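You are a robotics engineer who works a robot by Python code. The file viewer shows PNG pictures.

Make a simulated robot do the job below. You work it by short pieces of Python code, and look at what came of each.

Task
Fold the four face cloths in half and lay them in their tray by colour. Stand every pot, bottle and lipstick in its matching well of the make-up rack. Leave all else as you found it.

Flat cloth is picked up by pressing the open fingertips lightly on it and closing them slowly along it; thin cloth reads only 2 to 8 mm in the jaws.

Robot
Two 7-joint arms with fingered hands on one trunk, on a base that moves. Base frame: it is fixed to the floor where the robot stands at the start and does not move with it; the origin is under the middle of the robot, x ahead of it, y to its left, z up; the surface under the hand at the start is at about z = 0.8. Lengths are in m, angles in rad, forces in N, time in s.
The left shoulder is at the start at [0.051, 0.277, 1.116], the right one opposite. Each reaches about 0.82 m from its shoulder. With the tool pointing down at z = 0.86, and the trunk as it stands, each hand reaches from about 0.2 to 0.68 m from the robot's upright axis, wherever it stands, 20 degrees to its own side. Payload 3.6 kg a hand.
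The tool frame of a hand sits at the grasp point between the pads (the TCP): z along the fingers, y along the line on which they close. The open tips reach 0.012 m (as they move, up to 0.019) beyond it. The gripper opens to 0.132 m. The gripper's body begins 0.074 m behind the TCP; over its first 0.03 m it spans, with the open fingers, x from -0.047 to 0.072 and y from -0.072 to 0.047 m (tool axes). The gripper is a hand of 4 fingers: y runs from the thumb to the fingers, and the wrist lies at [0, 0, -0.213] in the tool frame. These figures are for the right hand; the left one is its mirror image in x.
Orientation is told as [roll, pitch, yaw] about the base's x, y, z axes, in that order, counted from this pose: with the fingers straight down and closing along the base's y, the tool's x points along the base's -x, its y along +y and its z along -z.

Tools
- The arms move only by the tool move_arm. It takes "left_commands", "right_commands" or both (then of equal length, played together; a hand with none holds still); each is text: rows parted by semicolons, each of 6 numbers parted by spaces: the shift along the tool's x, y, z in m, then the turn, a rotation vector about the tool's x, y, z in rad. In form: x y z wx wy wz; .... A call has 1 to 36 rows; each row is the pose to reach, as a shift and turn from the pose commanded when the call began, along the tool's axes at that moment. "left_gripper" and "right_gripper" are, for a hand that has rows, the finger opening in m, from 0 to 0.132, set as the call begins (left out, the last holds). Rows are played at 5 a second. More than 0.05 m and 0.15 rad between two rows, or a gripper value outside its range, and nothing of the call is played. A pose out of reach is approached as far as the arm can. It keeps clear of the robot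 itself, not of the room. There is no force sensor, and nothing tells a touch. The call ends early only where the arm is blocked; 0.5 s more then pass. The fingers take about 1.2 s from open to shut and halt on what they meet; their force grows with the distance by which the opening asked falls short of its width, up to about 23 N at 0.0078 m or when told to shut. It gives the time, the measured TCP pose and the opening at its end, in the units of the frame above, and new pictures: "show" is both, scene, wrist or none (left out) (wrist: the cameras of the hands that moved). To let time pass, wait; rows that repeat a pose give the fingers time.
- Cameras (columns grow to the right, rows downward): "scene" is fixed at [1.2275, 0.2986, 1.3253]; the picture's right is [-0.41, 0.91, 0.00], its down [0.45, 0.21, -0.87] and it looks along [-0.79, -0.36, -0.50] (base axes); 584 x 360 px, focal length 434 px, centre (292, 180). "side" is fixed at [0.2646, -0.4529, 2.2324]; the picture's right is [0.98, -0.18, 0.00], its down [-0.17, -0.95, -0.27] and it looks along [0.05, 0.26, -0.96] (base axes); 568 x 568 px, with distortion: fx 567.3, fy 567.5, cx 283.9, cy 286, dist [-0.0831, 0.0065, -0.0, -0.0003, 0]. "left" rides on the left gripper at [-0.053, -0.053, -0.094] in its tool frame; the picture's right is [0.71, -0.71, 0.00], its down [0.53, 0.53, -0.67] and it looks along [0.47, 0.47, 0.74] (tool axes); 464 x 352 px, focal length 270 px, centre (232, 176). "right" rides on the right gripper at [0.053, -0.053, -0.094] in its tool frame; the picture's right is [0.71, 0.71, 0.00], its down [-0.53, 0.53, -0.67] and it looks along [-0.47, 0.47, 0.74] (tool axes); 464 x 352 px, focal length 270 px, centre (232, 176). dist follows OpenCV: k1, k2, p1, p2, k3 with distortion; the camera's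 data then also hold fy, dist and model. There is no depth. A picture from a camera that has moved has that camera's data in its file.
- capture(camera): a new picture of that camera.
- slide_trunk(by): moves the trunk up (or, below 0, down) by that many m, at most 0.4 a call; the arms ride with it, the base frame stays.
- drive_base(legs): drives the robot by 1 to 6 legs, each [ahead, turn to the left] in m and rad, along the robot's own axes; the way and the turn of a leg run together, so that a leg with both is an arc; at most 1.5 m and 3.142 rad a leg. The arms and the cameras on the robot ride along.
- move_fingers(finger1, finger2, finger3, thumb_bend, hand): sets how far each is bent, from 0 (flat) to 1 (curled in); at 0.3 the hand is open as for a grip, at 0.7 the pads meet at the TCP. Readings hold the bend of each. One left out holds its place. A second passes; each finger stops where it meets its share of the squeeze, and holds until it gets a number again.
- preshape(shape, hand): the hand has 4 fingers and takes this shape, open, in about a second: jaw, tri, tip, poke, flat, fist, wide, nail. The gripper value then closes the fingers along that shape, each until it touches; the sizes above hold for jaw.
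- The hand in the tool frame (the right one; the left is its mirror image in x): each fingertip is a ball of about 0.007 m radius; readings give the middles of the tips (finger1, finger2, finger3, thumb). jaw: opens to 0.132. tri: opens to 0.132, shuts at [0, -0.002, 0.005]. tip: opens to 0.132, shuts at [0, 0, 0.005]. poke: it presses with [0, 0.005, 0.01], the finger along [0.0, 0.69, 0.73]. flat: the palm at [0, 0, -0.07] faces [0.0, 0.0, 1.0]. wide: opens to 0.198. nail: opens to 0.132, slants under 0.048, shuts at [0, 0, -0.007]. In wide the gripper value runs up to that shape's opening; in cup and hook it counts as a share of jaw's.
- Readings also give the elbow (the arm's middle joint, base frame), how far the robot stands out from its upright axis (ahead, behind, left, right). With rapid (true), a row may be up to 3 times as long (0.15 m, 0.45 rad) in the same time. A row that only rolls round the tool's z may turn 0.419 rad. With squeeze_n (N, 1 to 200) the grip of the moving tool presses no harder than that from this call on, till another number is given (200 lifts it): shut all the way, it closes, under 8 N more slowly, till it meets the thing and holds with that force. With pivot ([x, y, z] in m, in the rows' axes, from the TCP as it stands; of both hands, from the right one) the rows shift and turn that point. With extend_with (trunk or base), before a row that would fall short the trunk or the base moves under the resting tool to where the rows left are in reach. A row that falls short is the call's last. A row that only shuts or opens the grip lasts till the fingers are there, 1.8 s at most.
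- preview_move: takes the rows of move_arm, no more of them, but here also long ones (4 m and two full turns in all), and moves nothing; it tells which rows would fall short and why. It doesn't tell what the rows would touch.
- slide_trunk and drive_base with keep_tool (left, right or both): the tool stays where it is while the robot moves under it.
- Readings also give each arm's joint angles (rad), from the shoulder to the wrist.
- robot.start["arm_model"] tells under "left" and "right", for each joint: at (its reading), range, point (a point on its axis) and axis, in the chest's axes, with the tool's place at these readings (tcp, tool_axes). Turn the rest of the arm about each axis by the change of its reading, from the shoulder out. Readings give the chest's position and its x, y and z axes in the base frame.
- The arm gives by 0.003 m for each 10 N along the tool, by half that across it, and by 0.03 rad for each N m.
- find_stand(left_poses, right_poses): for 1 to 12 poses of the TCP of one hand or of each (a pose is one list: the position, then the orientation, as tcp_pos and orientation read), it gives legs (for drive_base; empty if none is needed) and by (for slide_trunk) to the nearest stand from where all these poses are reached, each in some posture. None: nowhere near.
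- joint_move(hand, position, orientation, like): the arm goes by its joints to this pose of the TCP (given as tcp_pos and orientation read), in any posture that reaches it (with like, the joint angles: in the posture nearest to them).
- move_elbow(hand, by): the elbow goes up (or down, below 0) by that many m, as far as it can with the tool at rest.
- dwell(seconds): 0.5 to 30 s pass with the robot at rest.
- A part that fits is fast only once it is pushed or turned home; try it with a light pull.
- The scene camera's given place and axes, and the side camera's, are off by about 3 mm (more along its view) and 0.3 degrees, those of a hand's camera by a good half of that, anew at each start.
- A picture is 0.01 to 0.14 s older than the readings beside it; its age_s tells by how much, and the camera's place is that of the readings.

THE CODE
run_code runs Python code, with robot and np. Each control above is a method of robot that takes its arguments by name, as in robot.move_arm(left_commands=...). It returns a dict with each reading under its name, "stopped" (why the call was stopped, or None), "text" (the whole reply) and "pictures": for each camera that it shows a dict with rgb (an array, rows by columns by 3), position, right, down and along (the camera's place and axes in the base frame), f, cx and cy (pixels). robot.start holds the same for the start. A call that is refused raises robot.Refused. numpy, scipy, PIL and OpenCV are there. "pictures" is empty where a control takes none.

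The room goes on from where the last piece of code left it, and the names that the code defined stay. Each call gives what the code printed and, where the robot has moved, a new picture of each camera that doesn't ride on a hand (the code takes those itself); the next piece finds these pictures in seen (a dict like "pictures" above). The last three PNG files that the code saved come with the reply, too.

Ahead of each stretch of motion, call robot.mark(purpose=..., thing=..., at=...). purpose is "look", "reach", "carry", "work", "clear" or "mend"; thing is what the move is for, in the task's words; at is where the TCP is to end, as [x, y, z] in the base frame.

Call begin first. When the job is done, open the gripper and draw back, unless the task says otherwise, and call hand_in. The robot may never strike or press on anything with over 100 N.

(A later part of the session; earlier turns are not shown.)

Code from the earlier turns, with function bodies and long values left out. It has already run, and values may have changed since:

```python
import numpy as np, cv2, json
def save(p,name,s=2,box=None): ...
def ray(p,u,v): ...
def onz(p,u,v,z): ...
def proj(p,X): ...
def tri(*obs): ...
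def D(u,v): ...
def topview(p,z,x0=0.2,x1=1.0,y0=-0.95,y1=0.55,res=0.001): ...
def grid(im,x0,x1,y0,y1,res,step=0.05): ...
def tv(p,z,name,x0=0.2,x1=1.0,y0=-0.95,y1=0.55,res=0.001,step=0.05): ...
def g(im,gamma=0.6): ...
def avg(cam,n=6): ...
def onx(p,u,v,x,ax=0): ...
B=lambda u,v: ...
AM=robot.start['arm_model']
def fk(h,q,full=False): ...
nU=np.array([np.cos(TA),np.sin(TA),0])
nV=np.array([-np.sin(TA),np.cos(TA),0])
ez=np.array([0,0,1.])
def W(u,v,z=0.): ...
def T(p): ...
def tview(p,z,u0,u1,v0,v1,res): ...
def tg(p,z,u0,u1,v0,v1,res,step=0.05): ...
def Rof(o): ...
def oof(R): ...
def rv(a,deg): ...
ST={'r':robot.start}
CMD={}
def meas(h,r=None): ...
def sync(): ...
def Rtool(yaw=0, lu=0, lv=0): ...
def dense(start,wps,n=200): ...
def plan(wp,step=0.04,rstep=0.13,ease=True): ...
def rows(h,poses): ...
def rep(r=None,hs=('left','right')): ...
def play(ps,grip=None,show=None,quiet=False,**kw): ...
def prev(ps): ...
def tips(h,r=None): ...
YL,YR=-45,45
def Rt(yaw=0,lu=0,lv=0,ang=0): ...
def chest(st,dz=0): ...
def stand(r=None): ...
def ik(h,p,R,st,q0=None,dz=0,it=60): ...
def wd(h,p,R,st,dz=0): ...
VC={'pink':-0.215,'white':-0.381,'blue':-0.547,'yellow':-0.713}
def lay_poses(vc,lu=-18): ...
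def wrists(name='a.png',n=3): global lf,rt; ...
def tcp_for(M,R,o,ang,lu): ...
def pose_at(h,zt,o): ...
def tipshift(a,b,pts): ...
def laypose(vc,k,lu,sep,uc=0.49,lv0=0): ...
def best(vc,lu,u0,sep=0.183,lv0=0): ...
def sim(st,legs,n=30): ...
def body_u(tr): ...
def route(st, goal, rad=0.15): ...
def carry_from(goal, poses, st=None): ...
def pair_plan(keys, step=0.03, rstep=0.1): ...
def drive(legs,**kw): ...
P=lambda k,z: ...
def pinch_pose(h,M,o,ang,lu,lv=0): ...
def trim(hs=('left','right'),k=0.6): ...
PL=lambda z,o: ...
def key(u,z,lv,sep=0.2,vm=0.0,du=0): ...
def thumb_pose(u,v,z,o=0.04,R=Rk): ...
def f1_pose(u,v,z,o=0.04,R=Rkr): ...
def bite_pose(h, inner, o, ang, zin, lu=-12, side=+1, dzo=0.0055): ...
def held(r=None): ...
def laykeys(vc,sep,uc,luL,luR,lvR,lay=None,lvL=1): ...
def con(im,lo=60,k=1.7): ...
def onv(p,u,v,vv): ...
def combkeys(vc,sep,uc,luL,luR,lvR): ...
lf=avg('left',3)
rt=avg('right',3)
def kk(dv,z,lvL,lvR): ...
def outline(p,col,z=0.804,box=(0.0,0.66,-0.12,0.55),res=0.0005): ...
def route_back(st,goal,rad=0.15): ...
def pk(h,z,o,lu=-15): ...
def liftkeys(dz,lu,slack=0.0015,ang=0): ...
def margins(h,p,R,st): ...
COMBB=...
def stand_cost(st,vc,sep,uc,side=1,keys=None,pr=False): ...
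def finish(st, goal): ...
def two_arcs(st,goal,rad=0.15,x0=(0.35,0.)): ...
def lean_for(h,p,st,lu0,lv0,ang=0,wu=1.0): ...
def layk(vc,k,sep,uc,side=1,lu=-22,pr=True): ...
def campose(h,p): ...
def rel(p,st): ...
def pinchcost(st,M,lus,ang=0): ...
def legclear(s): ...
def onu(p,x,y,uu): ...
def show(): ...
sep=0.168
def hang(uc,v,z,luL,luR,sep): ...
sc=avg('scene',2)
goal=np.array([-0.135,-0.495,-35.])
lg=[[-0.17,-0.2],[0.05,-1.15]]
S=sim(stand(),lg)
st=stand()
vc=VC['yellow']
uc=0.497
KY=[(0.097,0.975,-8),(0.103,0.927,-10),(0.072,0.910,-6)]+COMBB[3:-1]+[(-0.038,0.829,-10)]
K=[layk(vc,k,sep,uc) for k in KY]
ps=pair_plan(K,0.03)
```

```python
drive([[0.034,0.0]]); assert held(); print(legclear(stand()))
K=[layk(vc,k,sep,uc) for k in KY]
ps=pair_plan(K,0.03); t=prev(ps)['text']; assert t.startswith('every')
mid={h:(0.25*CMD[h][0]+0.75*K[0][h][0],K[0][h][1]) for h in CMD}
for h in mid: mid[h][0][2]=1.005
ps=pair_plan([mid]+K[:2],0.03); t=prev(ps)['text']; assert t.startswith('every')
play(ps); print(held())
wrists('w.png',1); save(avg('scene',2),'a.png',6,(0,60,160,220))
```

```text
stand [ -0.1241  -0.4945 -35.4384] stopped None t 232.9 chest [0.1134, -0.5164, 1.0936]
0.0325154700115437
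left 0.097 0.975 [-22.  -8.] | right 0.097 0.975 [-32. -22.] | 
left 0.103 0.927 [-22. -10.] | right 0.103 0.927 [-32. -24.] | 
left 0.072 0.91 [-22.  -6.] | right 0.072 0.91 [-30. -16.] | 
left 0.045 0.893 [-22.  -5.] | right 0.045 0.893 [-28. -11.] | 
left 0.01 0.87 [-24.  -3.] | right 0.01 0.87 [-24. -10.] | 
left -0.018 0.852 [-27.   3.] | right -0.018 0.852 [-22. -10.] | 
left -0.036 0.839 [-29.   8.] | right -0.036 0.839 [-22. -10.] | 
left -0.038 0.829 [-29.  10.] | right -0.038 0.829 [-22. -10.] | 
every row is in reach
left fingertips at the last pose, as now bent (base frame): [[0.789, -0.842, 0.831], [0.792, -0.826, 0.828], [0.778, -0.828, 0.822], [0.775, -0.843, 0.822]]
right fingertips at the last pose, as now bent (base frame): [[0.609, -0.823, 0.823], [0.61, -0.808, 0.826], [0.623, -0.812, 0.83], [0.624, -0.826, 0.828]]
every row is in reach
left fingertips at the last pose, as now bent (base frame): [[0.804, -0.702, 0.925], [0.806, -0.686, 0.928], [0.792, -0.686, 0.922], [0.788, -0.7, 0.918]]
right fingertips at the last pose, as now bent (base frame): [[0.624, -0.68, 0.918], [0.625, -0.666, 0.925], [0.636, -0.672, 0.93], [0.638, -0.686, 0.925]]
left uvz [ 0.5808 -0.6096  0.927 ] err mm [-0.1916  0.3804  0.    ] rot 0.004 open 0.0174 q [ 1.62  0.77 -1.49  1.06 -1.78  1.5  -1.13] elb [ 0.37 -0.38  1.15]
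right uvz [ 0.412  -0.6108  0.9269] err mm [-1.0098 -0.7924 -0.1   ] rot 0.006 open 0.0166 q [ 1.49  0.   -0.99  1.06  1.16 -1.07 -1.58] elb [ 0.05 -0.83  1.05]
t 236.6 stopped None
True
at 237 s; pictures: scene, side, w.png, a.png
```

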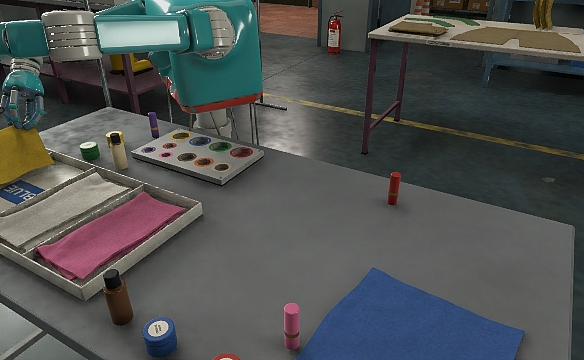

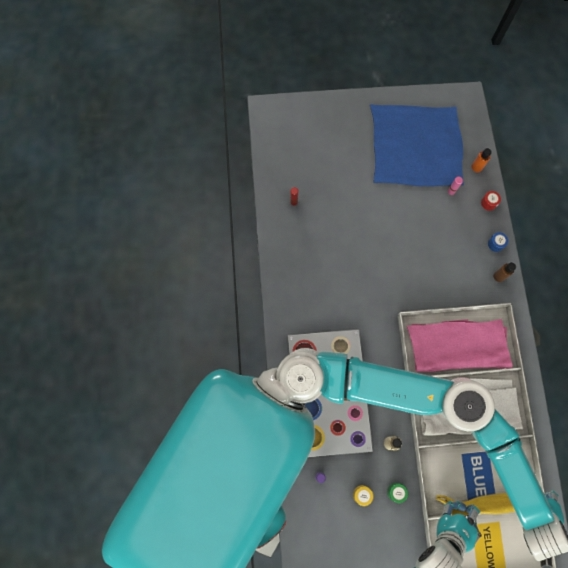

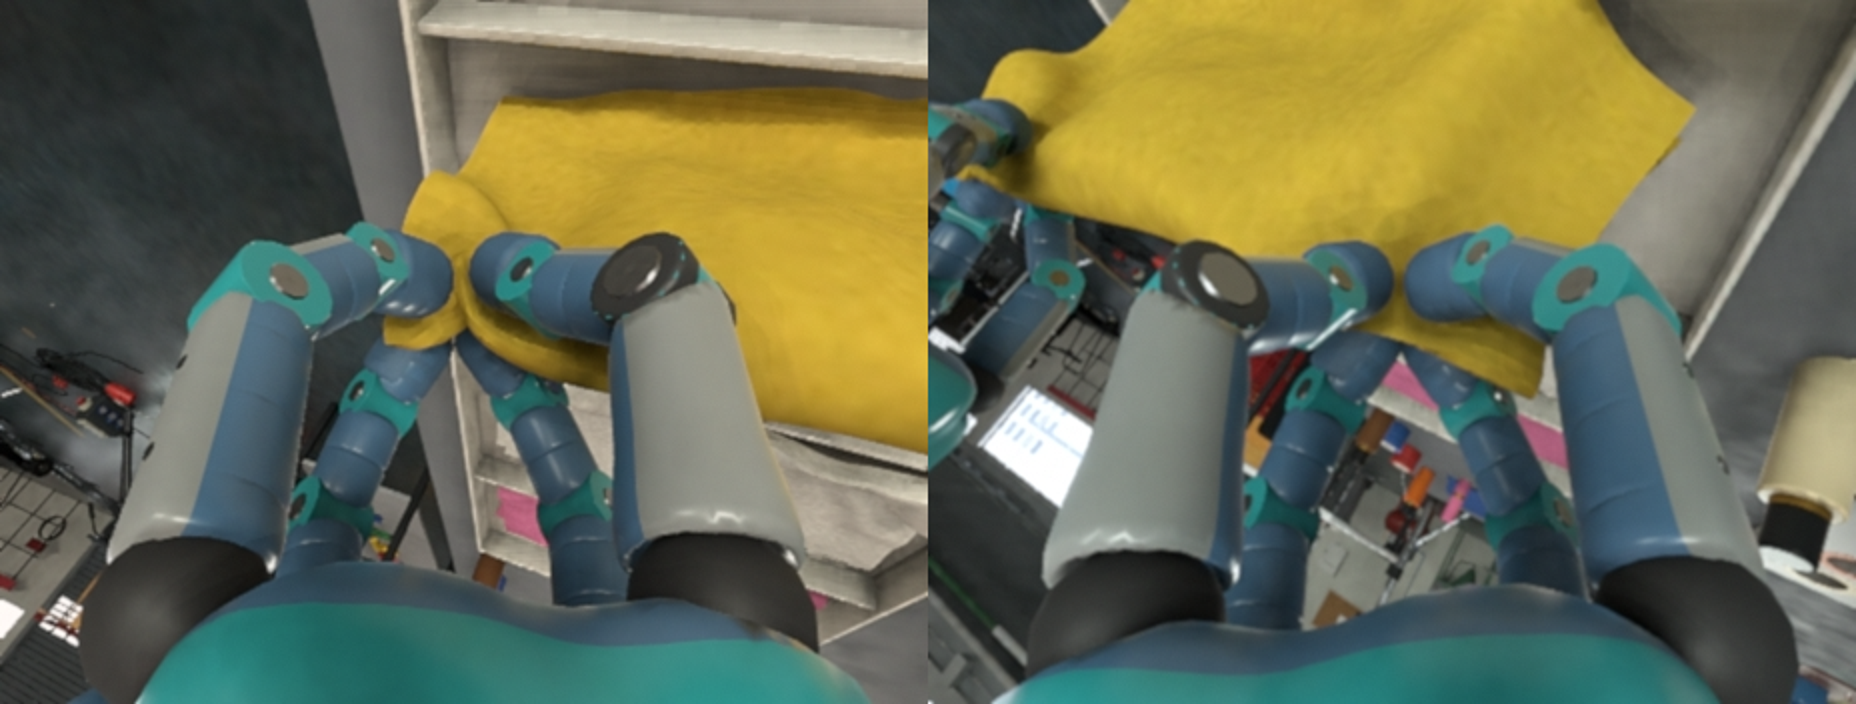

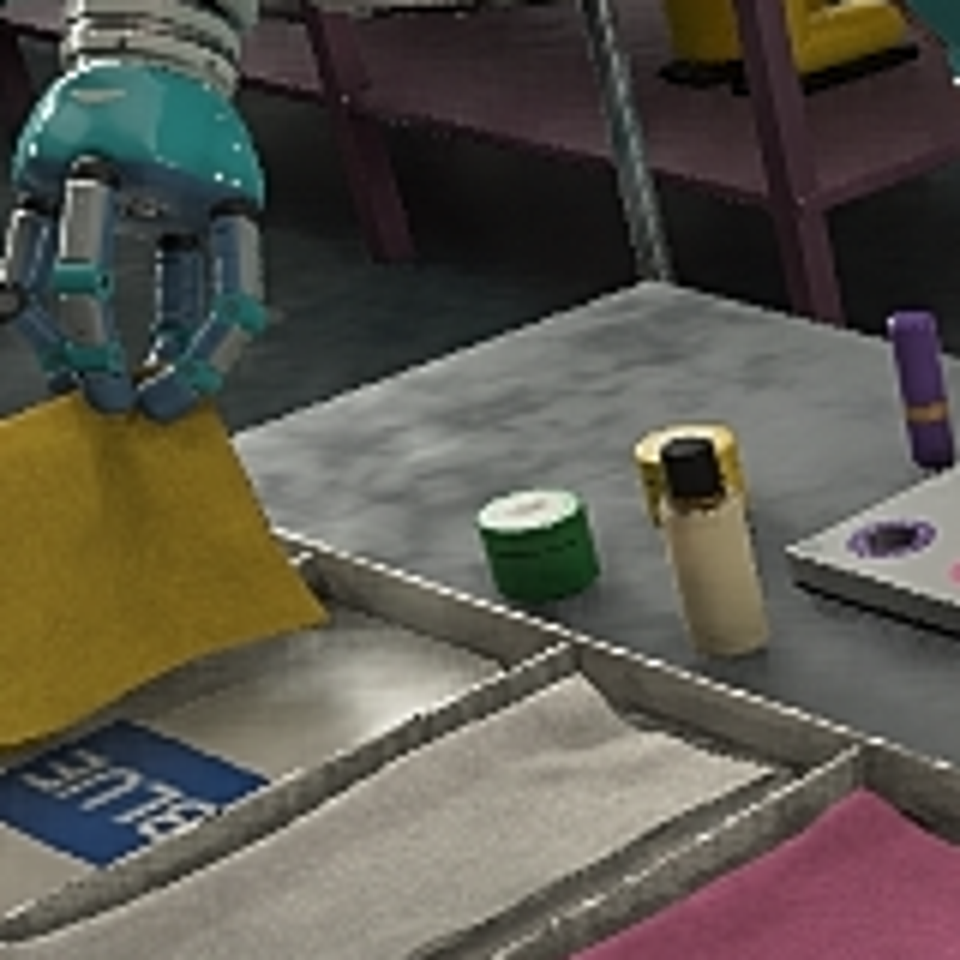

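```python
ps=pair_plan(K[2:],0.02); t=prev(ps)['text']; assert t.startswith('every')
play(ps); print(held())
wrists('w.png',2); sd=avg('side',2); save(sd,'a.png',6,(400,468,568,568))
```

```text
every row is in reach
left fingertips at the last pose, as now bent (base frame): [[0.789, -0.842, 0.831], [0.792, -0.826, 0.828], [0.779, -0.829, 0.822], [0.775, -0.843, 0.822]]
right fingertips at the last pose, as now bent (base frame): [[0.609, -0.823, 0.824], [0.61, -0.808, 0.826], [0.623, -0.811, 0.831], [0.624, -0.826, 0.828]]
left uvz [ 0.5808 -0.7511  0.8284] err mm [-0.2376 -0.1239 -0.6   ] rot 0.008 open 0.0169 q [ 1.49  0.38 -1.48  0.62 -1.91  1.03 -1.  ] elb [ 0.33 -0.47  1.07]
right uvz [ 0.4136 -0.7521  0.8297] err mm [ 0.6357 -1.1278  0.7   ] rot 0.002 open 0.0166 q [ 1.44  0.02 -1.04  0.69  1.25 -1.14 -2.06] elb [ 0.04 -0.84  1.04]
t 239.5 stopped None
True
at 239 s; pictures: scene, side, w.png, a.png
```

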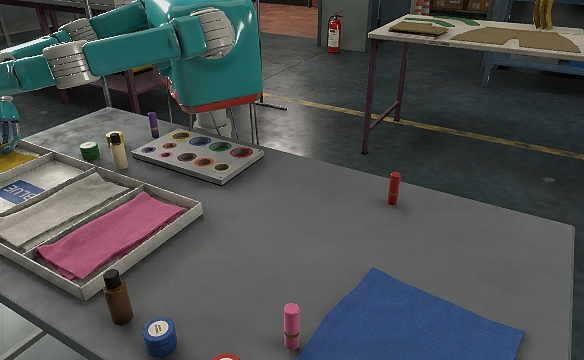

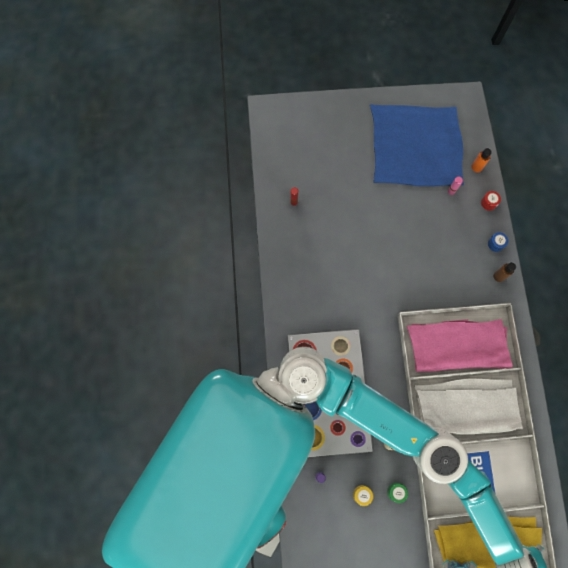

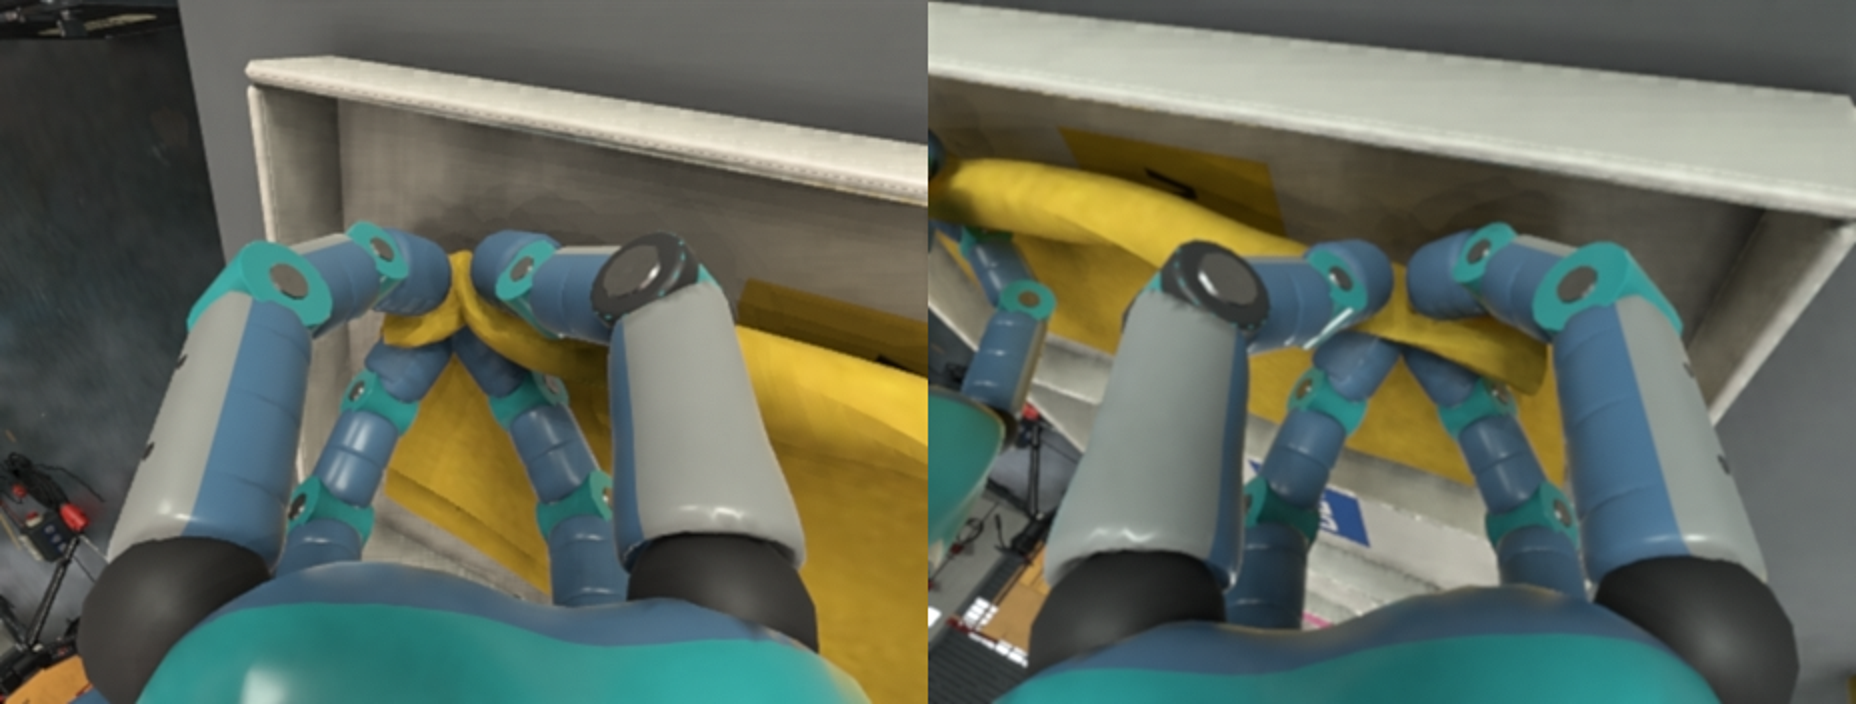

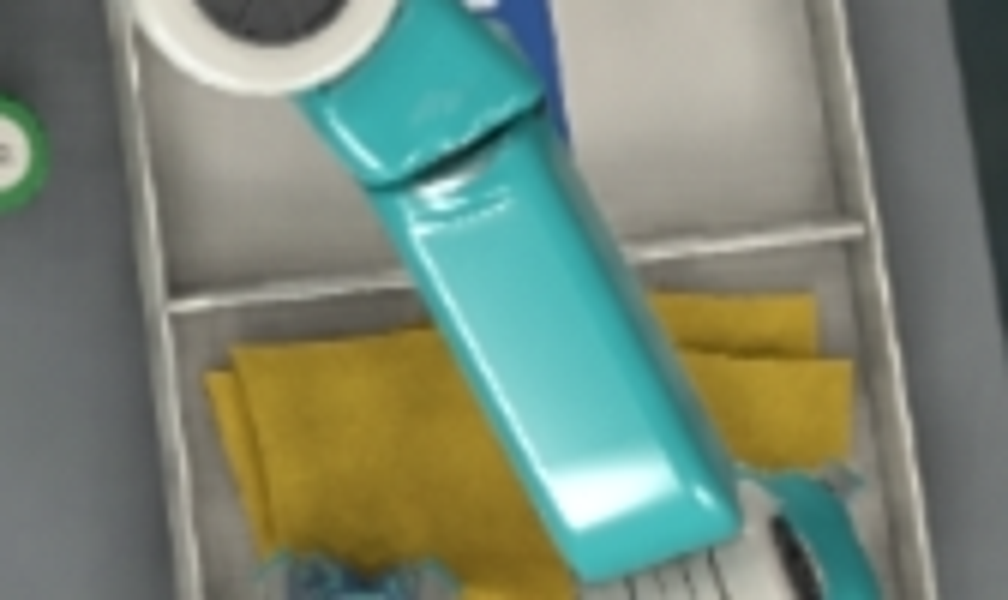

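```python
sd=avg('side',5); save(tg(sd,0.808,0.33,0.66,-0.76,-0.60,0.00025,0.02),'a.png',1)
wrists('w.png',3)
save(np.concatenate([np.array(tg(p,0.808,0.33,0.66,-0.81,-0.60,0.0003,0.02)) for p in (lf,rt)],1),'b.png',1)
```

```text
at 239 s; pictures: a.png, w.png, b.png
```

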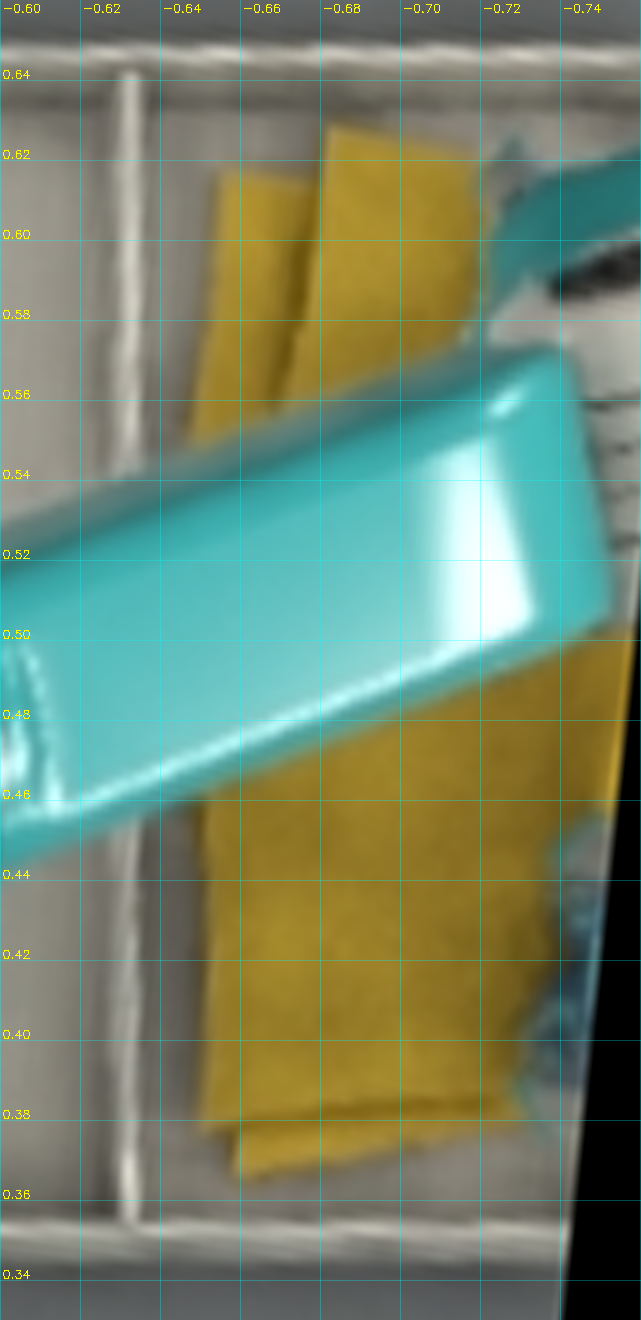

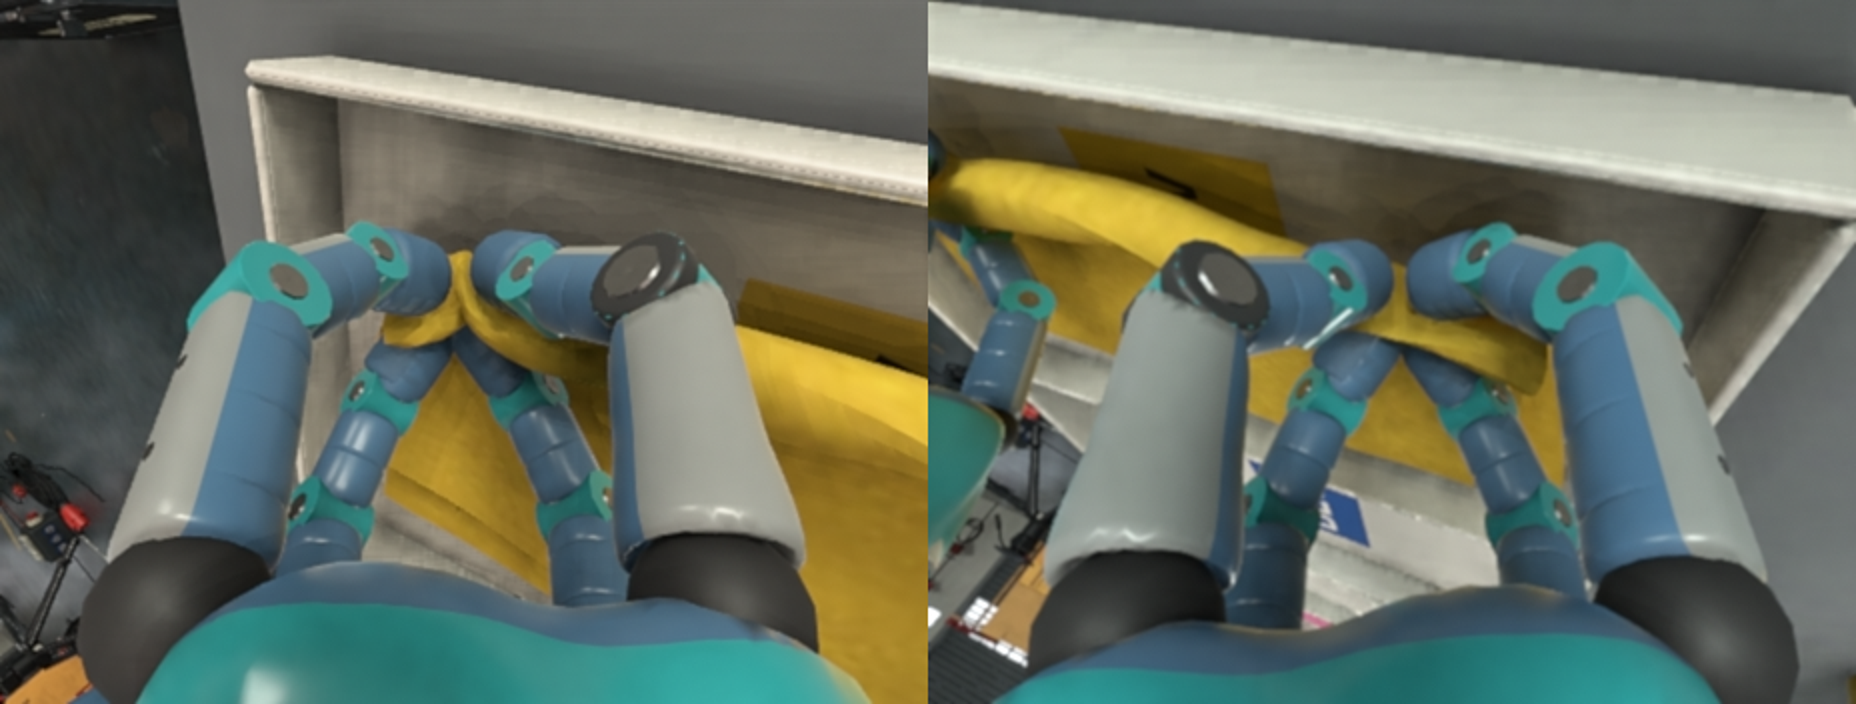

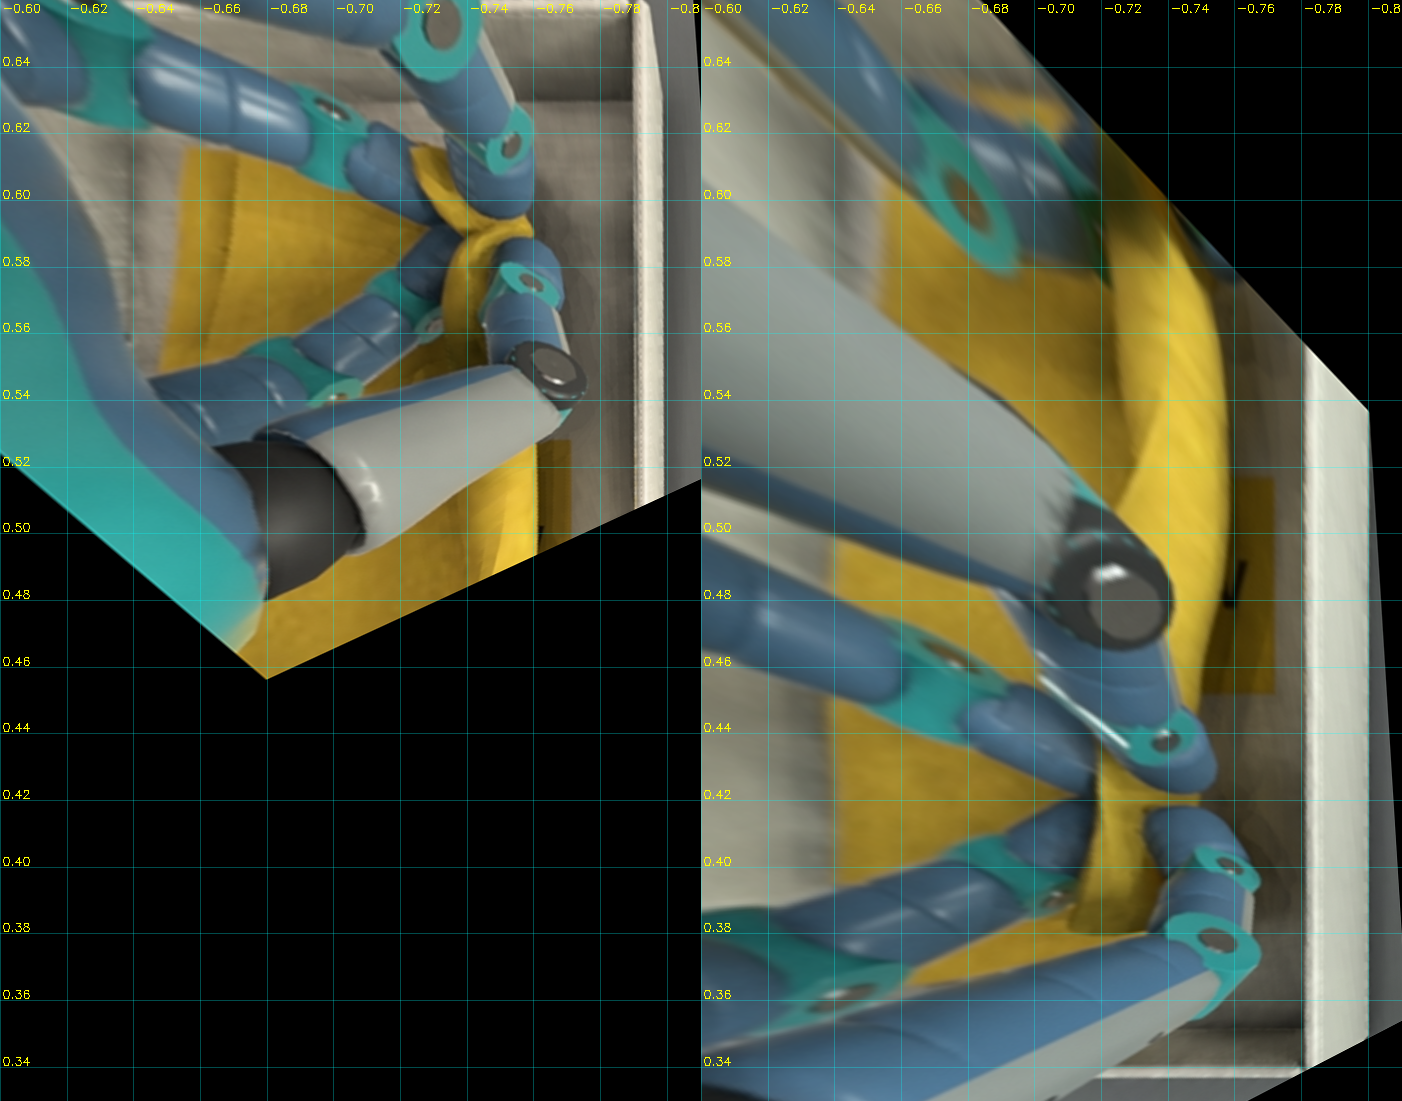

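```python
robot.mark(purpose='work',thing='yellow face cloth',at=(CMD['left'][0]+0.036*nV).tolist())
kk={'left':(W(0.579,-0.716,0.824),Rt(YL,-26,6)),'right':(W(0.4125,-0.739,0.826),Rt(YR,-23,-10))}
ps=pair_plan([kk],0.011); t=prev(ps)['text']; assert t.startswith('every')
play(ps); 
sd=avg('side',3); save(tg(sd,0.808,0.33,0.66,-0.76,-0.60,0.0003,0.02),'a.png',1)
wrists('w.png',2)
save(np.concatenate([np.array(tg(p,0.808,0.33,0.66,-0.81,-0.60,0.0003,0.02)) for p in (lf,rt)],1),'b.png',1)
```

```text
every row is in reach
left fingertips at the last pose, as now bent (base frame): [[0.791, -0.808, 0.825], [0.793, -0.791, 0.823], [0.78, -0.793, 0.818], [0.775, -0.809, 0.816]]
right fingertips at the last pose, as now bent (base frame): [[0.609, -0.812, 0.819], [0.611, -0.796, 0.822], [0.624, -0.799, 0.828], [0.625, -0.814, 0.825]]
left uvz [ 0.5765 -0.7166  0.8245] err mm [-2.49   -0.5754  0.5   ] rot 0.005 open 0.0169 q [ 1.48  0.5  -1.49  0.79 -1.89  1.1  -1.  ] elb [ 0.35 -0.45  1.08]
right uvz [ 0.4114 -0.7392  0.8278] err mm [-1.0609 -0.182   1.8   ] rot 0.002 open 0.0166 q [ 1.43  0.02 -1.05  0.75  1.22 -1.12 -2.  ] elb [ 0.05 -0.84  1.04]
t 240.9 stopped None
at 241 s; pictures: scene, side, a.png, w.png, b.png
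```

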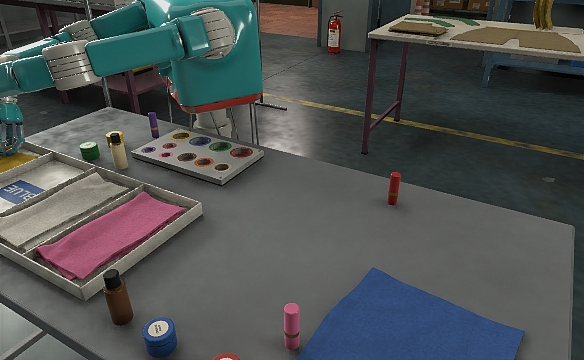

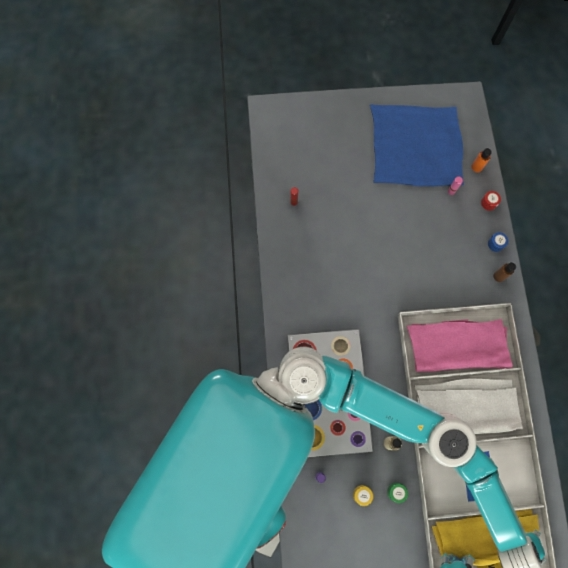

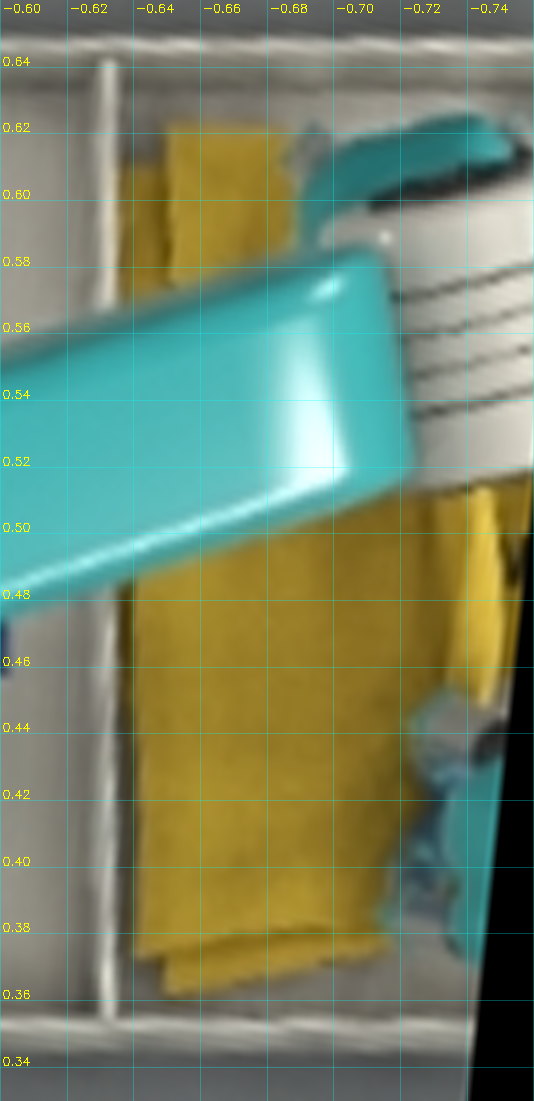

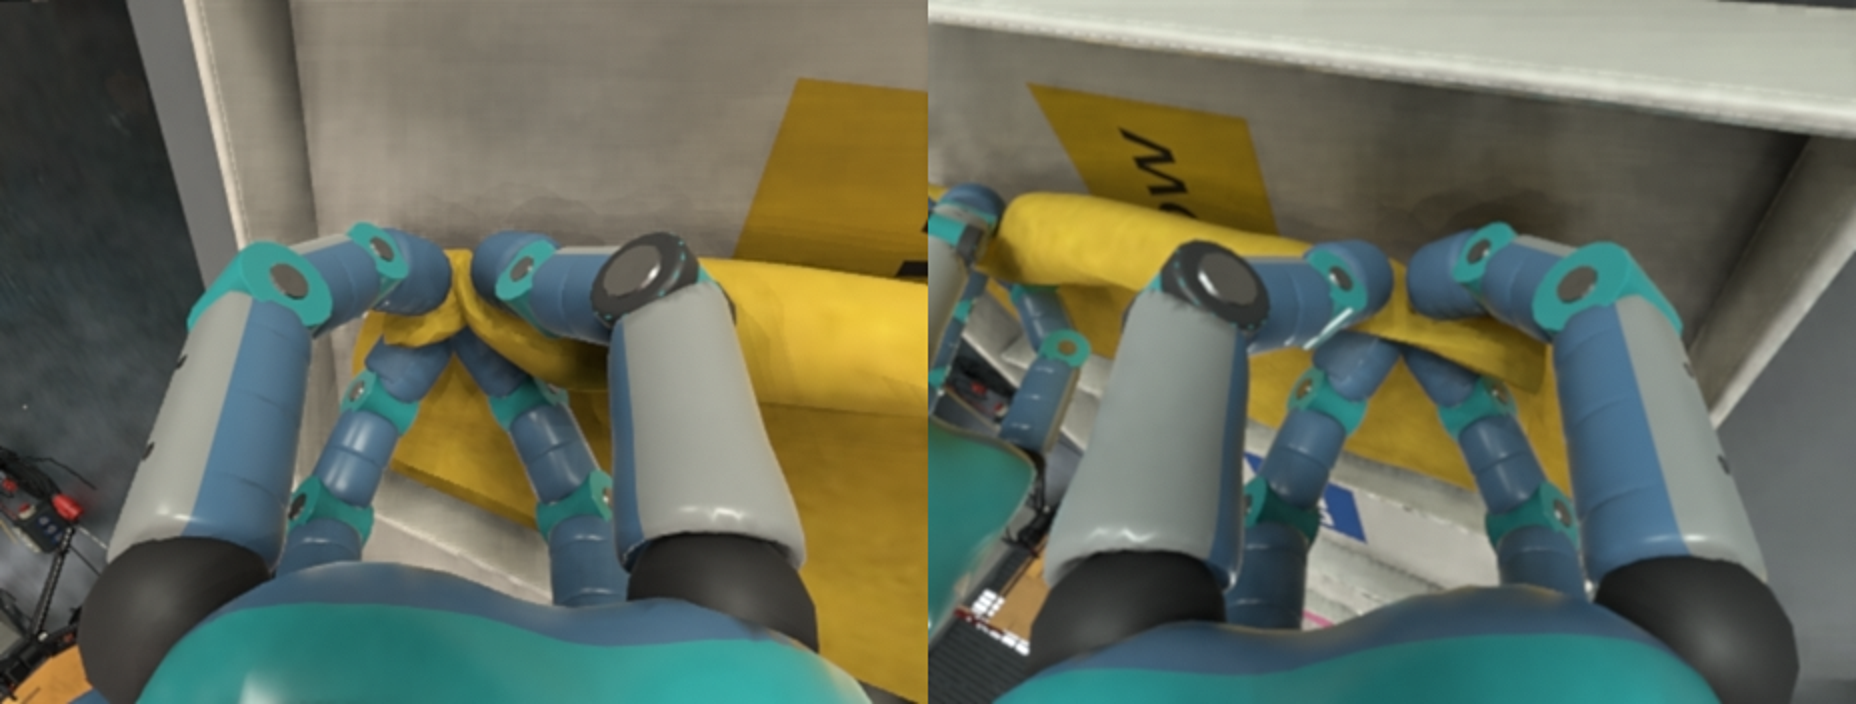

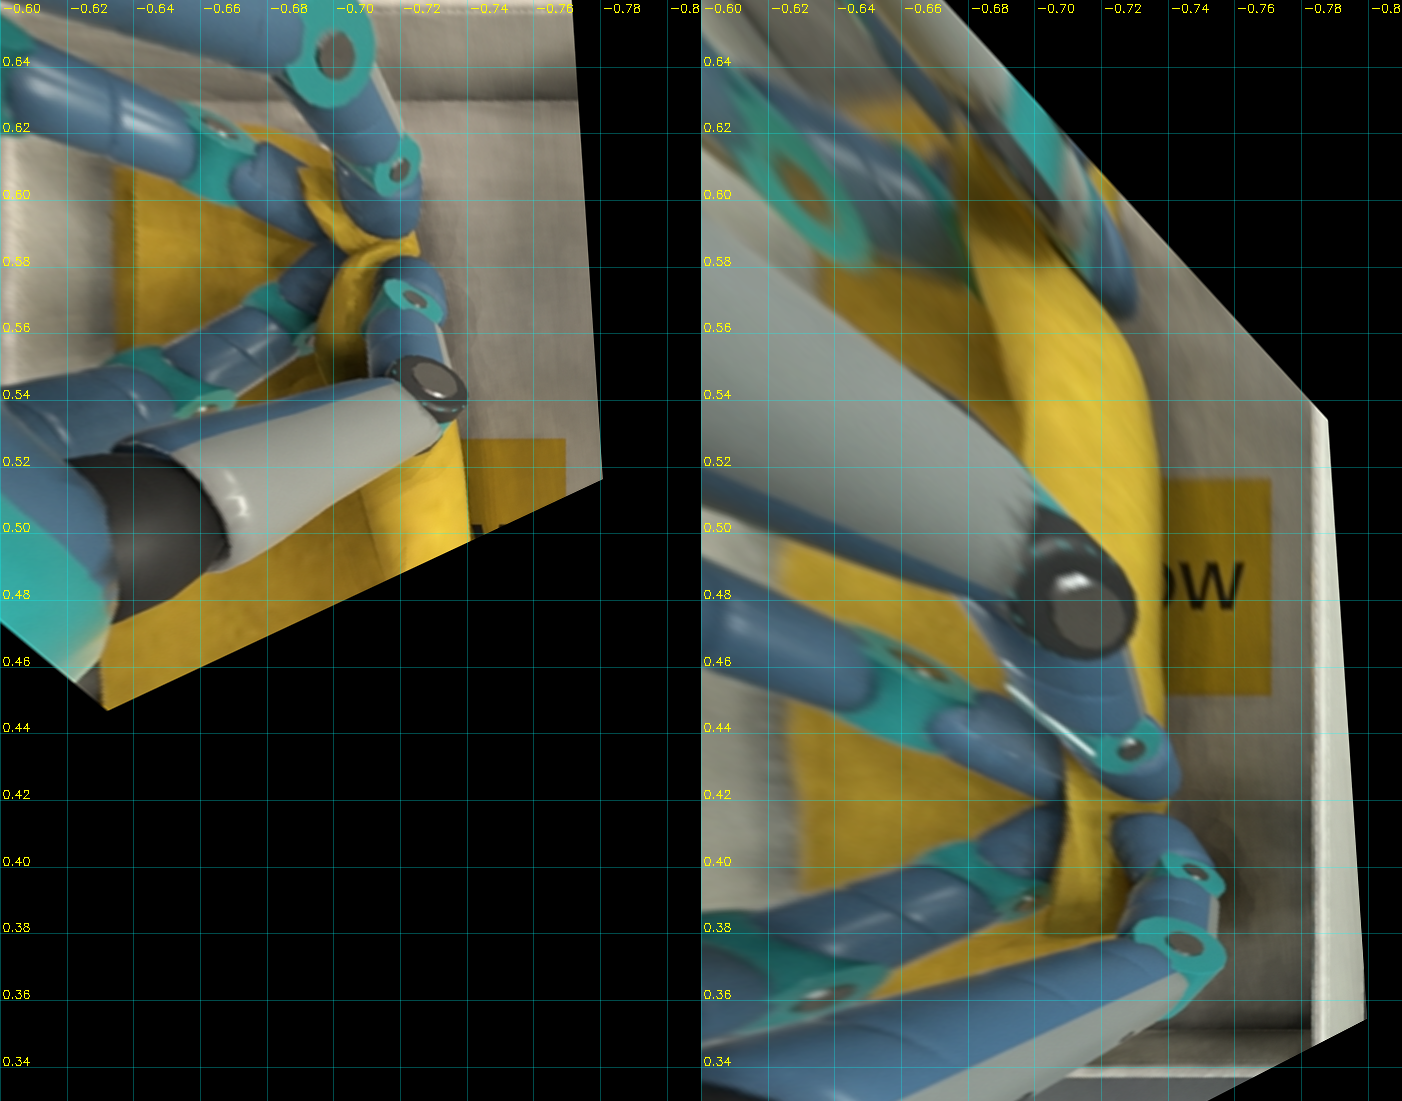

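```python
sdB=avg('side',6)
vr,ur=outline(sdB,'blue')
for v in (0.245,0.26,0.28,0.31,0.35,0.39,0.42,0.44,0.46): a,b=ur(v); print('v',v,round(a,4),round(b,4),round((a+b)/2,4))
for u in (0.37,0.42,0.465,0.48,0.52,0.57): print('u',u,np.round(vr(u),4))
save(tg(sdB,0.804,0.30,0.68,0.16,0.54,0.0004,0.02),'a.png',1)
YH={'left':-45,'right':-135}
def pinch_pose2(h,M,o,ang,lu,lv=0):
    R=Rt(YH[h],lu,lv,ang); eu=rv(ez,ang)@rv(nU,-lv)@rv(nV,lu)@nU; a=(o/2+0.007)/np.sqrt(2)
    return (M-0.005*R[:,2]+(1 if lu<0 else -1)*a*eu,R)
MB={'left':(0.474,0.436),'right':(0.459,0.258)}
for s in [(-0.115,0.24,4),(-0.115,0.24,2),(-0.115,0.24,6),(-0.115,0.22,6),(-0.115,0.25,2),(-0.125,0.24,4)]:
    print(s,round(legclear(s),3),[np.round(margins(h,*pinch_pose2(h,W(*MB[h],0.807),0.092,85,{'left':-15,'right':-17}[h]),np.array(s)),3) for h in MB],rel((0.107,0.204),np.array(s)).round(3))
s=np.array([-0.115,0.24,4])
for h in MB: print(ik(h,*pinch_pose2(h,W(*MB[h],0.807),0.092,85,-16),s,q0=ST['r'][h+'_joint angles'],it=200), AM[h]['range'][6])
```

```text
v 0.245 0.35 0.5595 0.4548
v 0.26 0.335 0.585 0.46
v 0.28 0.34 0.5875 0.4638
v 0.31 0.345 0.5955 0.4703
v 0.35 0.3475 0.602 0.4748
v 0.39 0.3515 0.6025 0.477
v 0.42 0.356 0.602 0.479
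v 0.44 0.3565 0.6025 0.4795
v 0.46 0.356 0.6045 0.4803
u 0.37 [0.2425 0.492 ]
u 0.42 [0.2345 0.4875]
u 0.465 [0.226  0.4825]
u 0.48 [0.2245 0.4805]
u 0.52 [0.2235 0.474 ]
u 0.57 [0.251 0.47 ]
(-0.115, 0.24, 4) 0.015 [array([0.017, 0.09 ]), array([0.013, 0.05 ])] [ 0.219 -0.051]
(-0.115, 0.24, 2) 0.022 [array([0.027, 0.108]), array([0.004, 0.03 ])] [ 0.221 -0.044]
(-0.115, 0.24, 6) 0.008 [array([0.007, 0.071]), array([0.023, 0.068])] [ 0.217 -0.059]
(-0.115, 0.22, 6) 0.027 [array([0.01 , 0.083]), array([0.013, 0.05 ])] [ 0.219 -0.039]
(-0.115, 0.25, 2) 0.012 [array([0.025, 0.102]), array([0.009, 0.04 ])] [ 0.22  -0.054]
(-0.125, 0.24, 4) 0.015 [array([0.007, 0.079]), array([0.005, 0.04 ])] [ 0.229 -0.052]
(array([ 1.4915,  0.4111, -1.4362,  0.8196, -1.755 ,  1.5244, -0.2214]), np.float64(3.227656788058768e-05), array([0.2251, 0.5534, 1.0805])) [-3.00197, 3.00197]
(array([ 1.3175,  0.1397, -0.8241,  0.7846,  1.1637, -1.4251,  0.1281]), np.float64(6.241133975509501e-05), array([0.2448, 0.0373, 1.0207])) [-3.00197, 3.00197]
at 241 s; pictures: a.png
```

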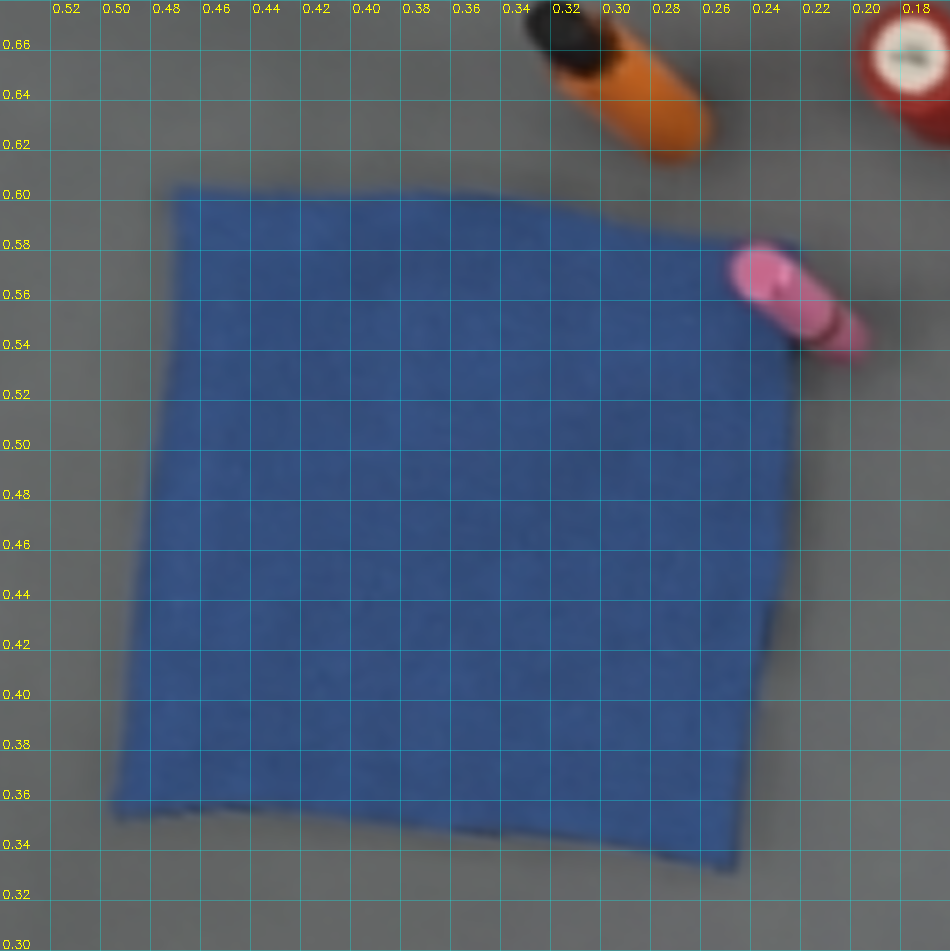

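```python
goal=np.array([-0.112,0.225,5.])
robot.mark(purpose='clear',thing='yellow face cloth',at=W(0.52,-0.70,0.96).tolist())
c=dict(CMD); ps={}
for h in c:
    p,R=c[h]; k=1.0 if h=='left' else 0.6
    ps[h]=[(p-0.003*k*nV+0.001*ez,R),(p-0.008*k*nV+0.003*ez,R),(p-0.014*k*nV+0.009*ez,R),(p-0.018*k*nV+0.022*ez,R),(p-0.018*k*nV+0.045*ez,R)]
trav=carry_from(goal,{h:pinch_pose2(h,W(MB[h][0]-0.02,MB[h][1]-(0.01 if h=='left' else 0.02),0.955),0.092,85,-16) for h in MB})
for h in c: CMD[h]=ps[h][-1]
p2=plan({'left':[(c['left'][0]+[-0.01,0,0.10],c['left'][1]),trav['left']],'right':[(c['right'][0]+[-0.015,-0.01,0.10],c['right'][1]),trav['right']]},0.04,0.14); CMD.update(c)
for h in c: ps[h]+=p2[h]
print(len(ps['left']),{h:T(trav[h][0]).round(3) for h in trav}, min(np.linalg.norm(a[0]-b[0]) for a,b in zip(ps['left'],ps['right'])))
t=prev(ps)['text']; assert t.startswith('every')
play(ps,grip={'left':0.04,'right':0.038})
wrists('w.png',2); sd=avg('side',3); save(tg(sd,0.808,0.33,0.66,-0.76,-0.60,0.0003,0.02),'a.png',1)
```

```text
25 {'left': array([ 0.462, -0.684,  0.97 ]), 'right': array([ 0.328, -0.818,  0.97 ])} 0.16725994738729316
every row is in reach
left fingertips at the last pose, as now bent (base frame): [[0.682, -0.756, 0.969], [0.671, -0.743, 0.969], [0.662, -0.754, 0.966], [0.67, -0.767, 0.963]]
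right fingertips at the last pose, as now bent (base frame): [[0.526, -0.862, 0.97], [0.536, -0.876, 0.97], [0.525, -0.883, 0.966], [0.514, -0.873, 0.965]]
left uvz [ 0.4614 -0.6854  0.9691] err mm [-0.2811 -1.1545 -1.0363] rot 0.001 open 0.0406 q [ 1.72  0.58 -1.39  1.04 -1.61  1.75 -0.17] elb [ 0.35 -0.44  1.17]
right uvz [ 0.3282 -0.8175  0.9721] err mm [-0.1622  0.1172  1.9637] rot 0.005 open 0.0374 q [ 1.48  0.32 -0.77  1.09  1.32 -1.68  0.36] elb [ 0.02 -0.92  1.09]
t 246.2 stopped None
at 246 s; pictures: scene, side, w.png, a.png
```

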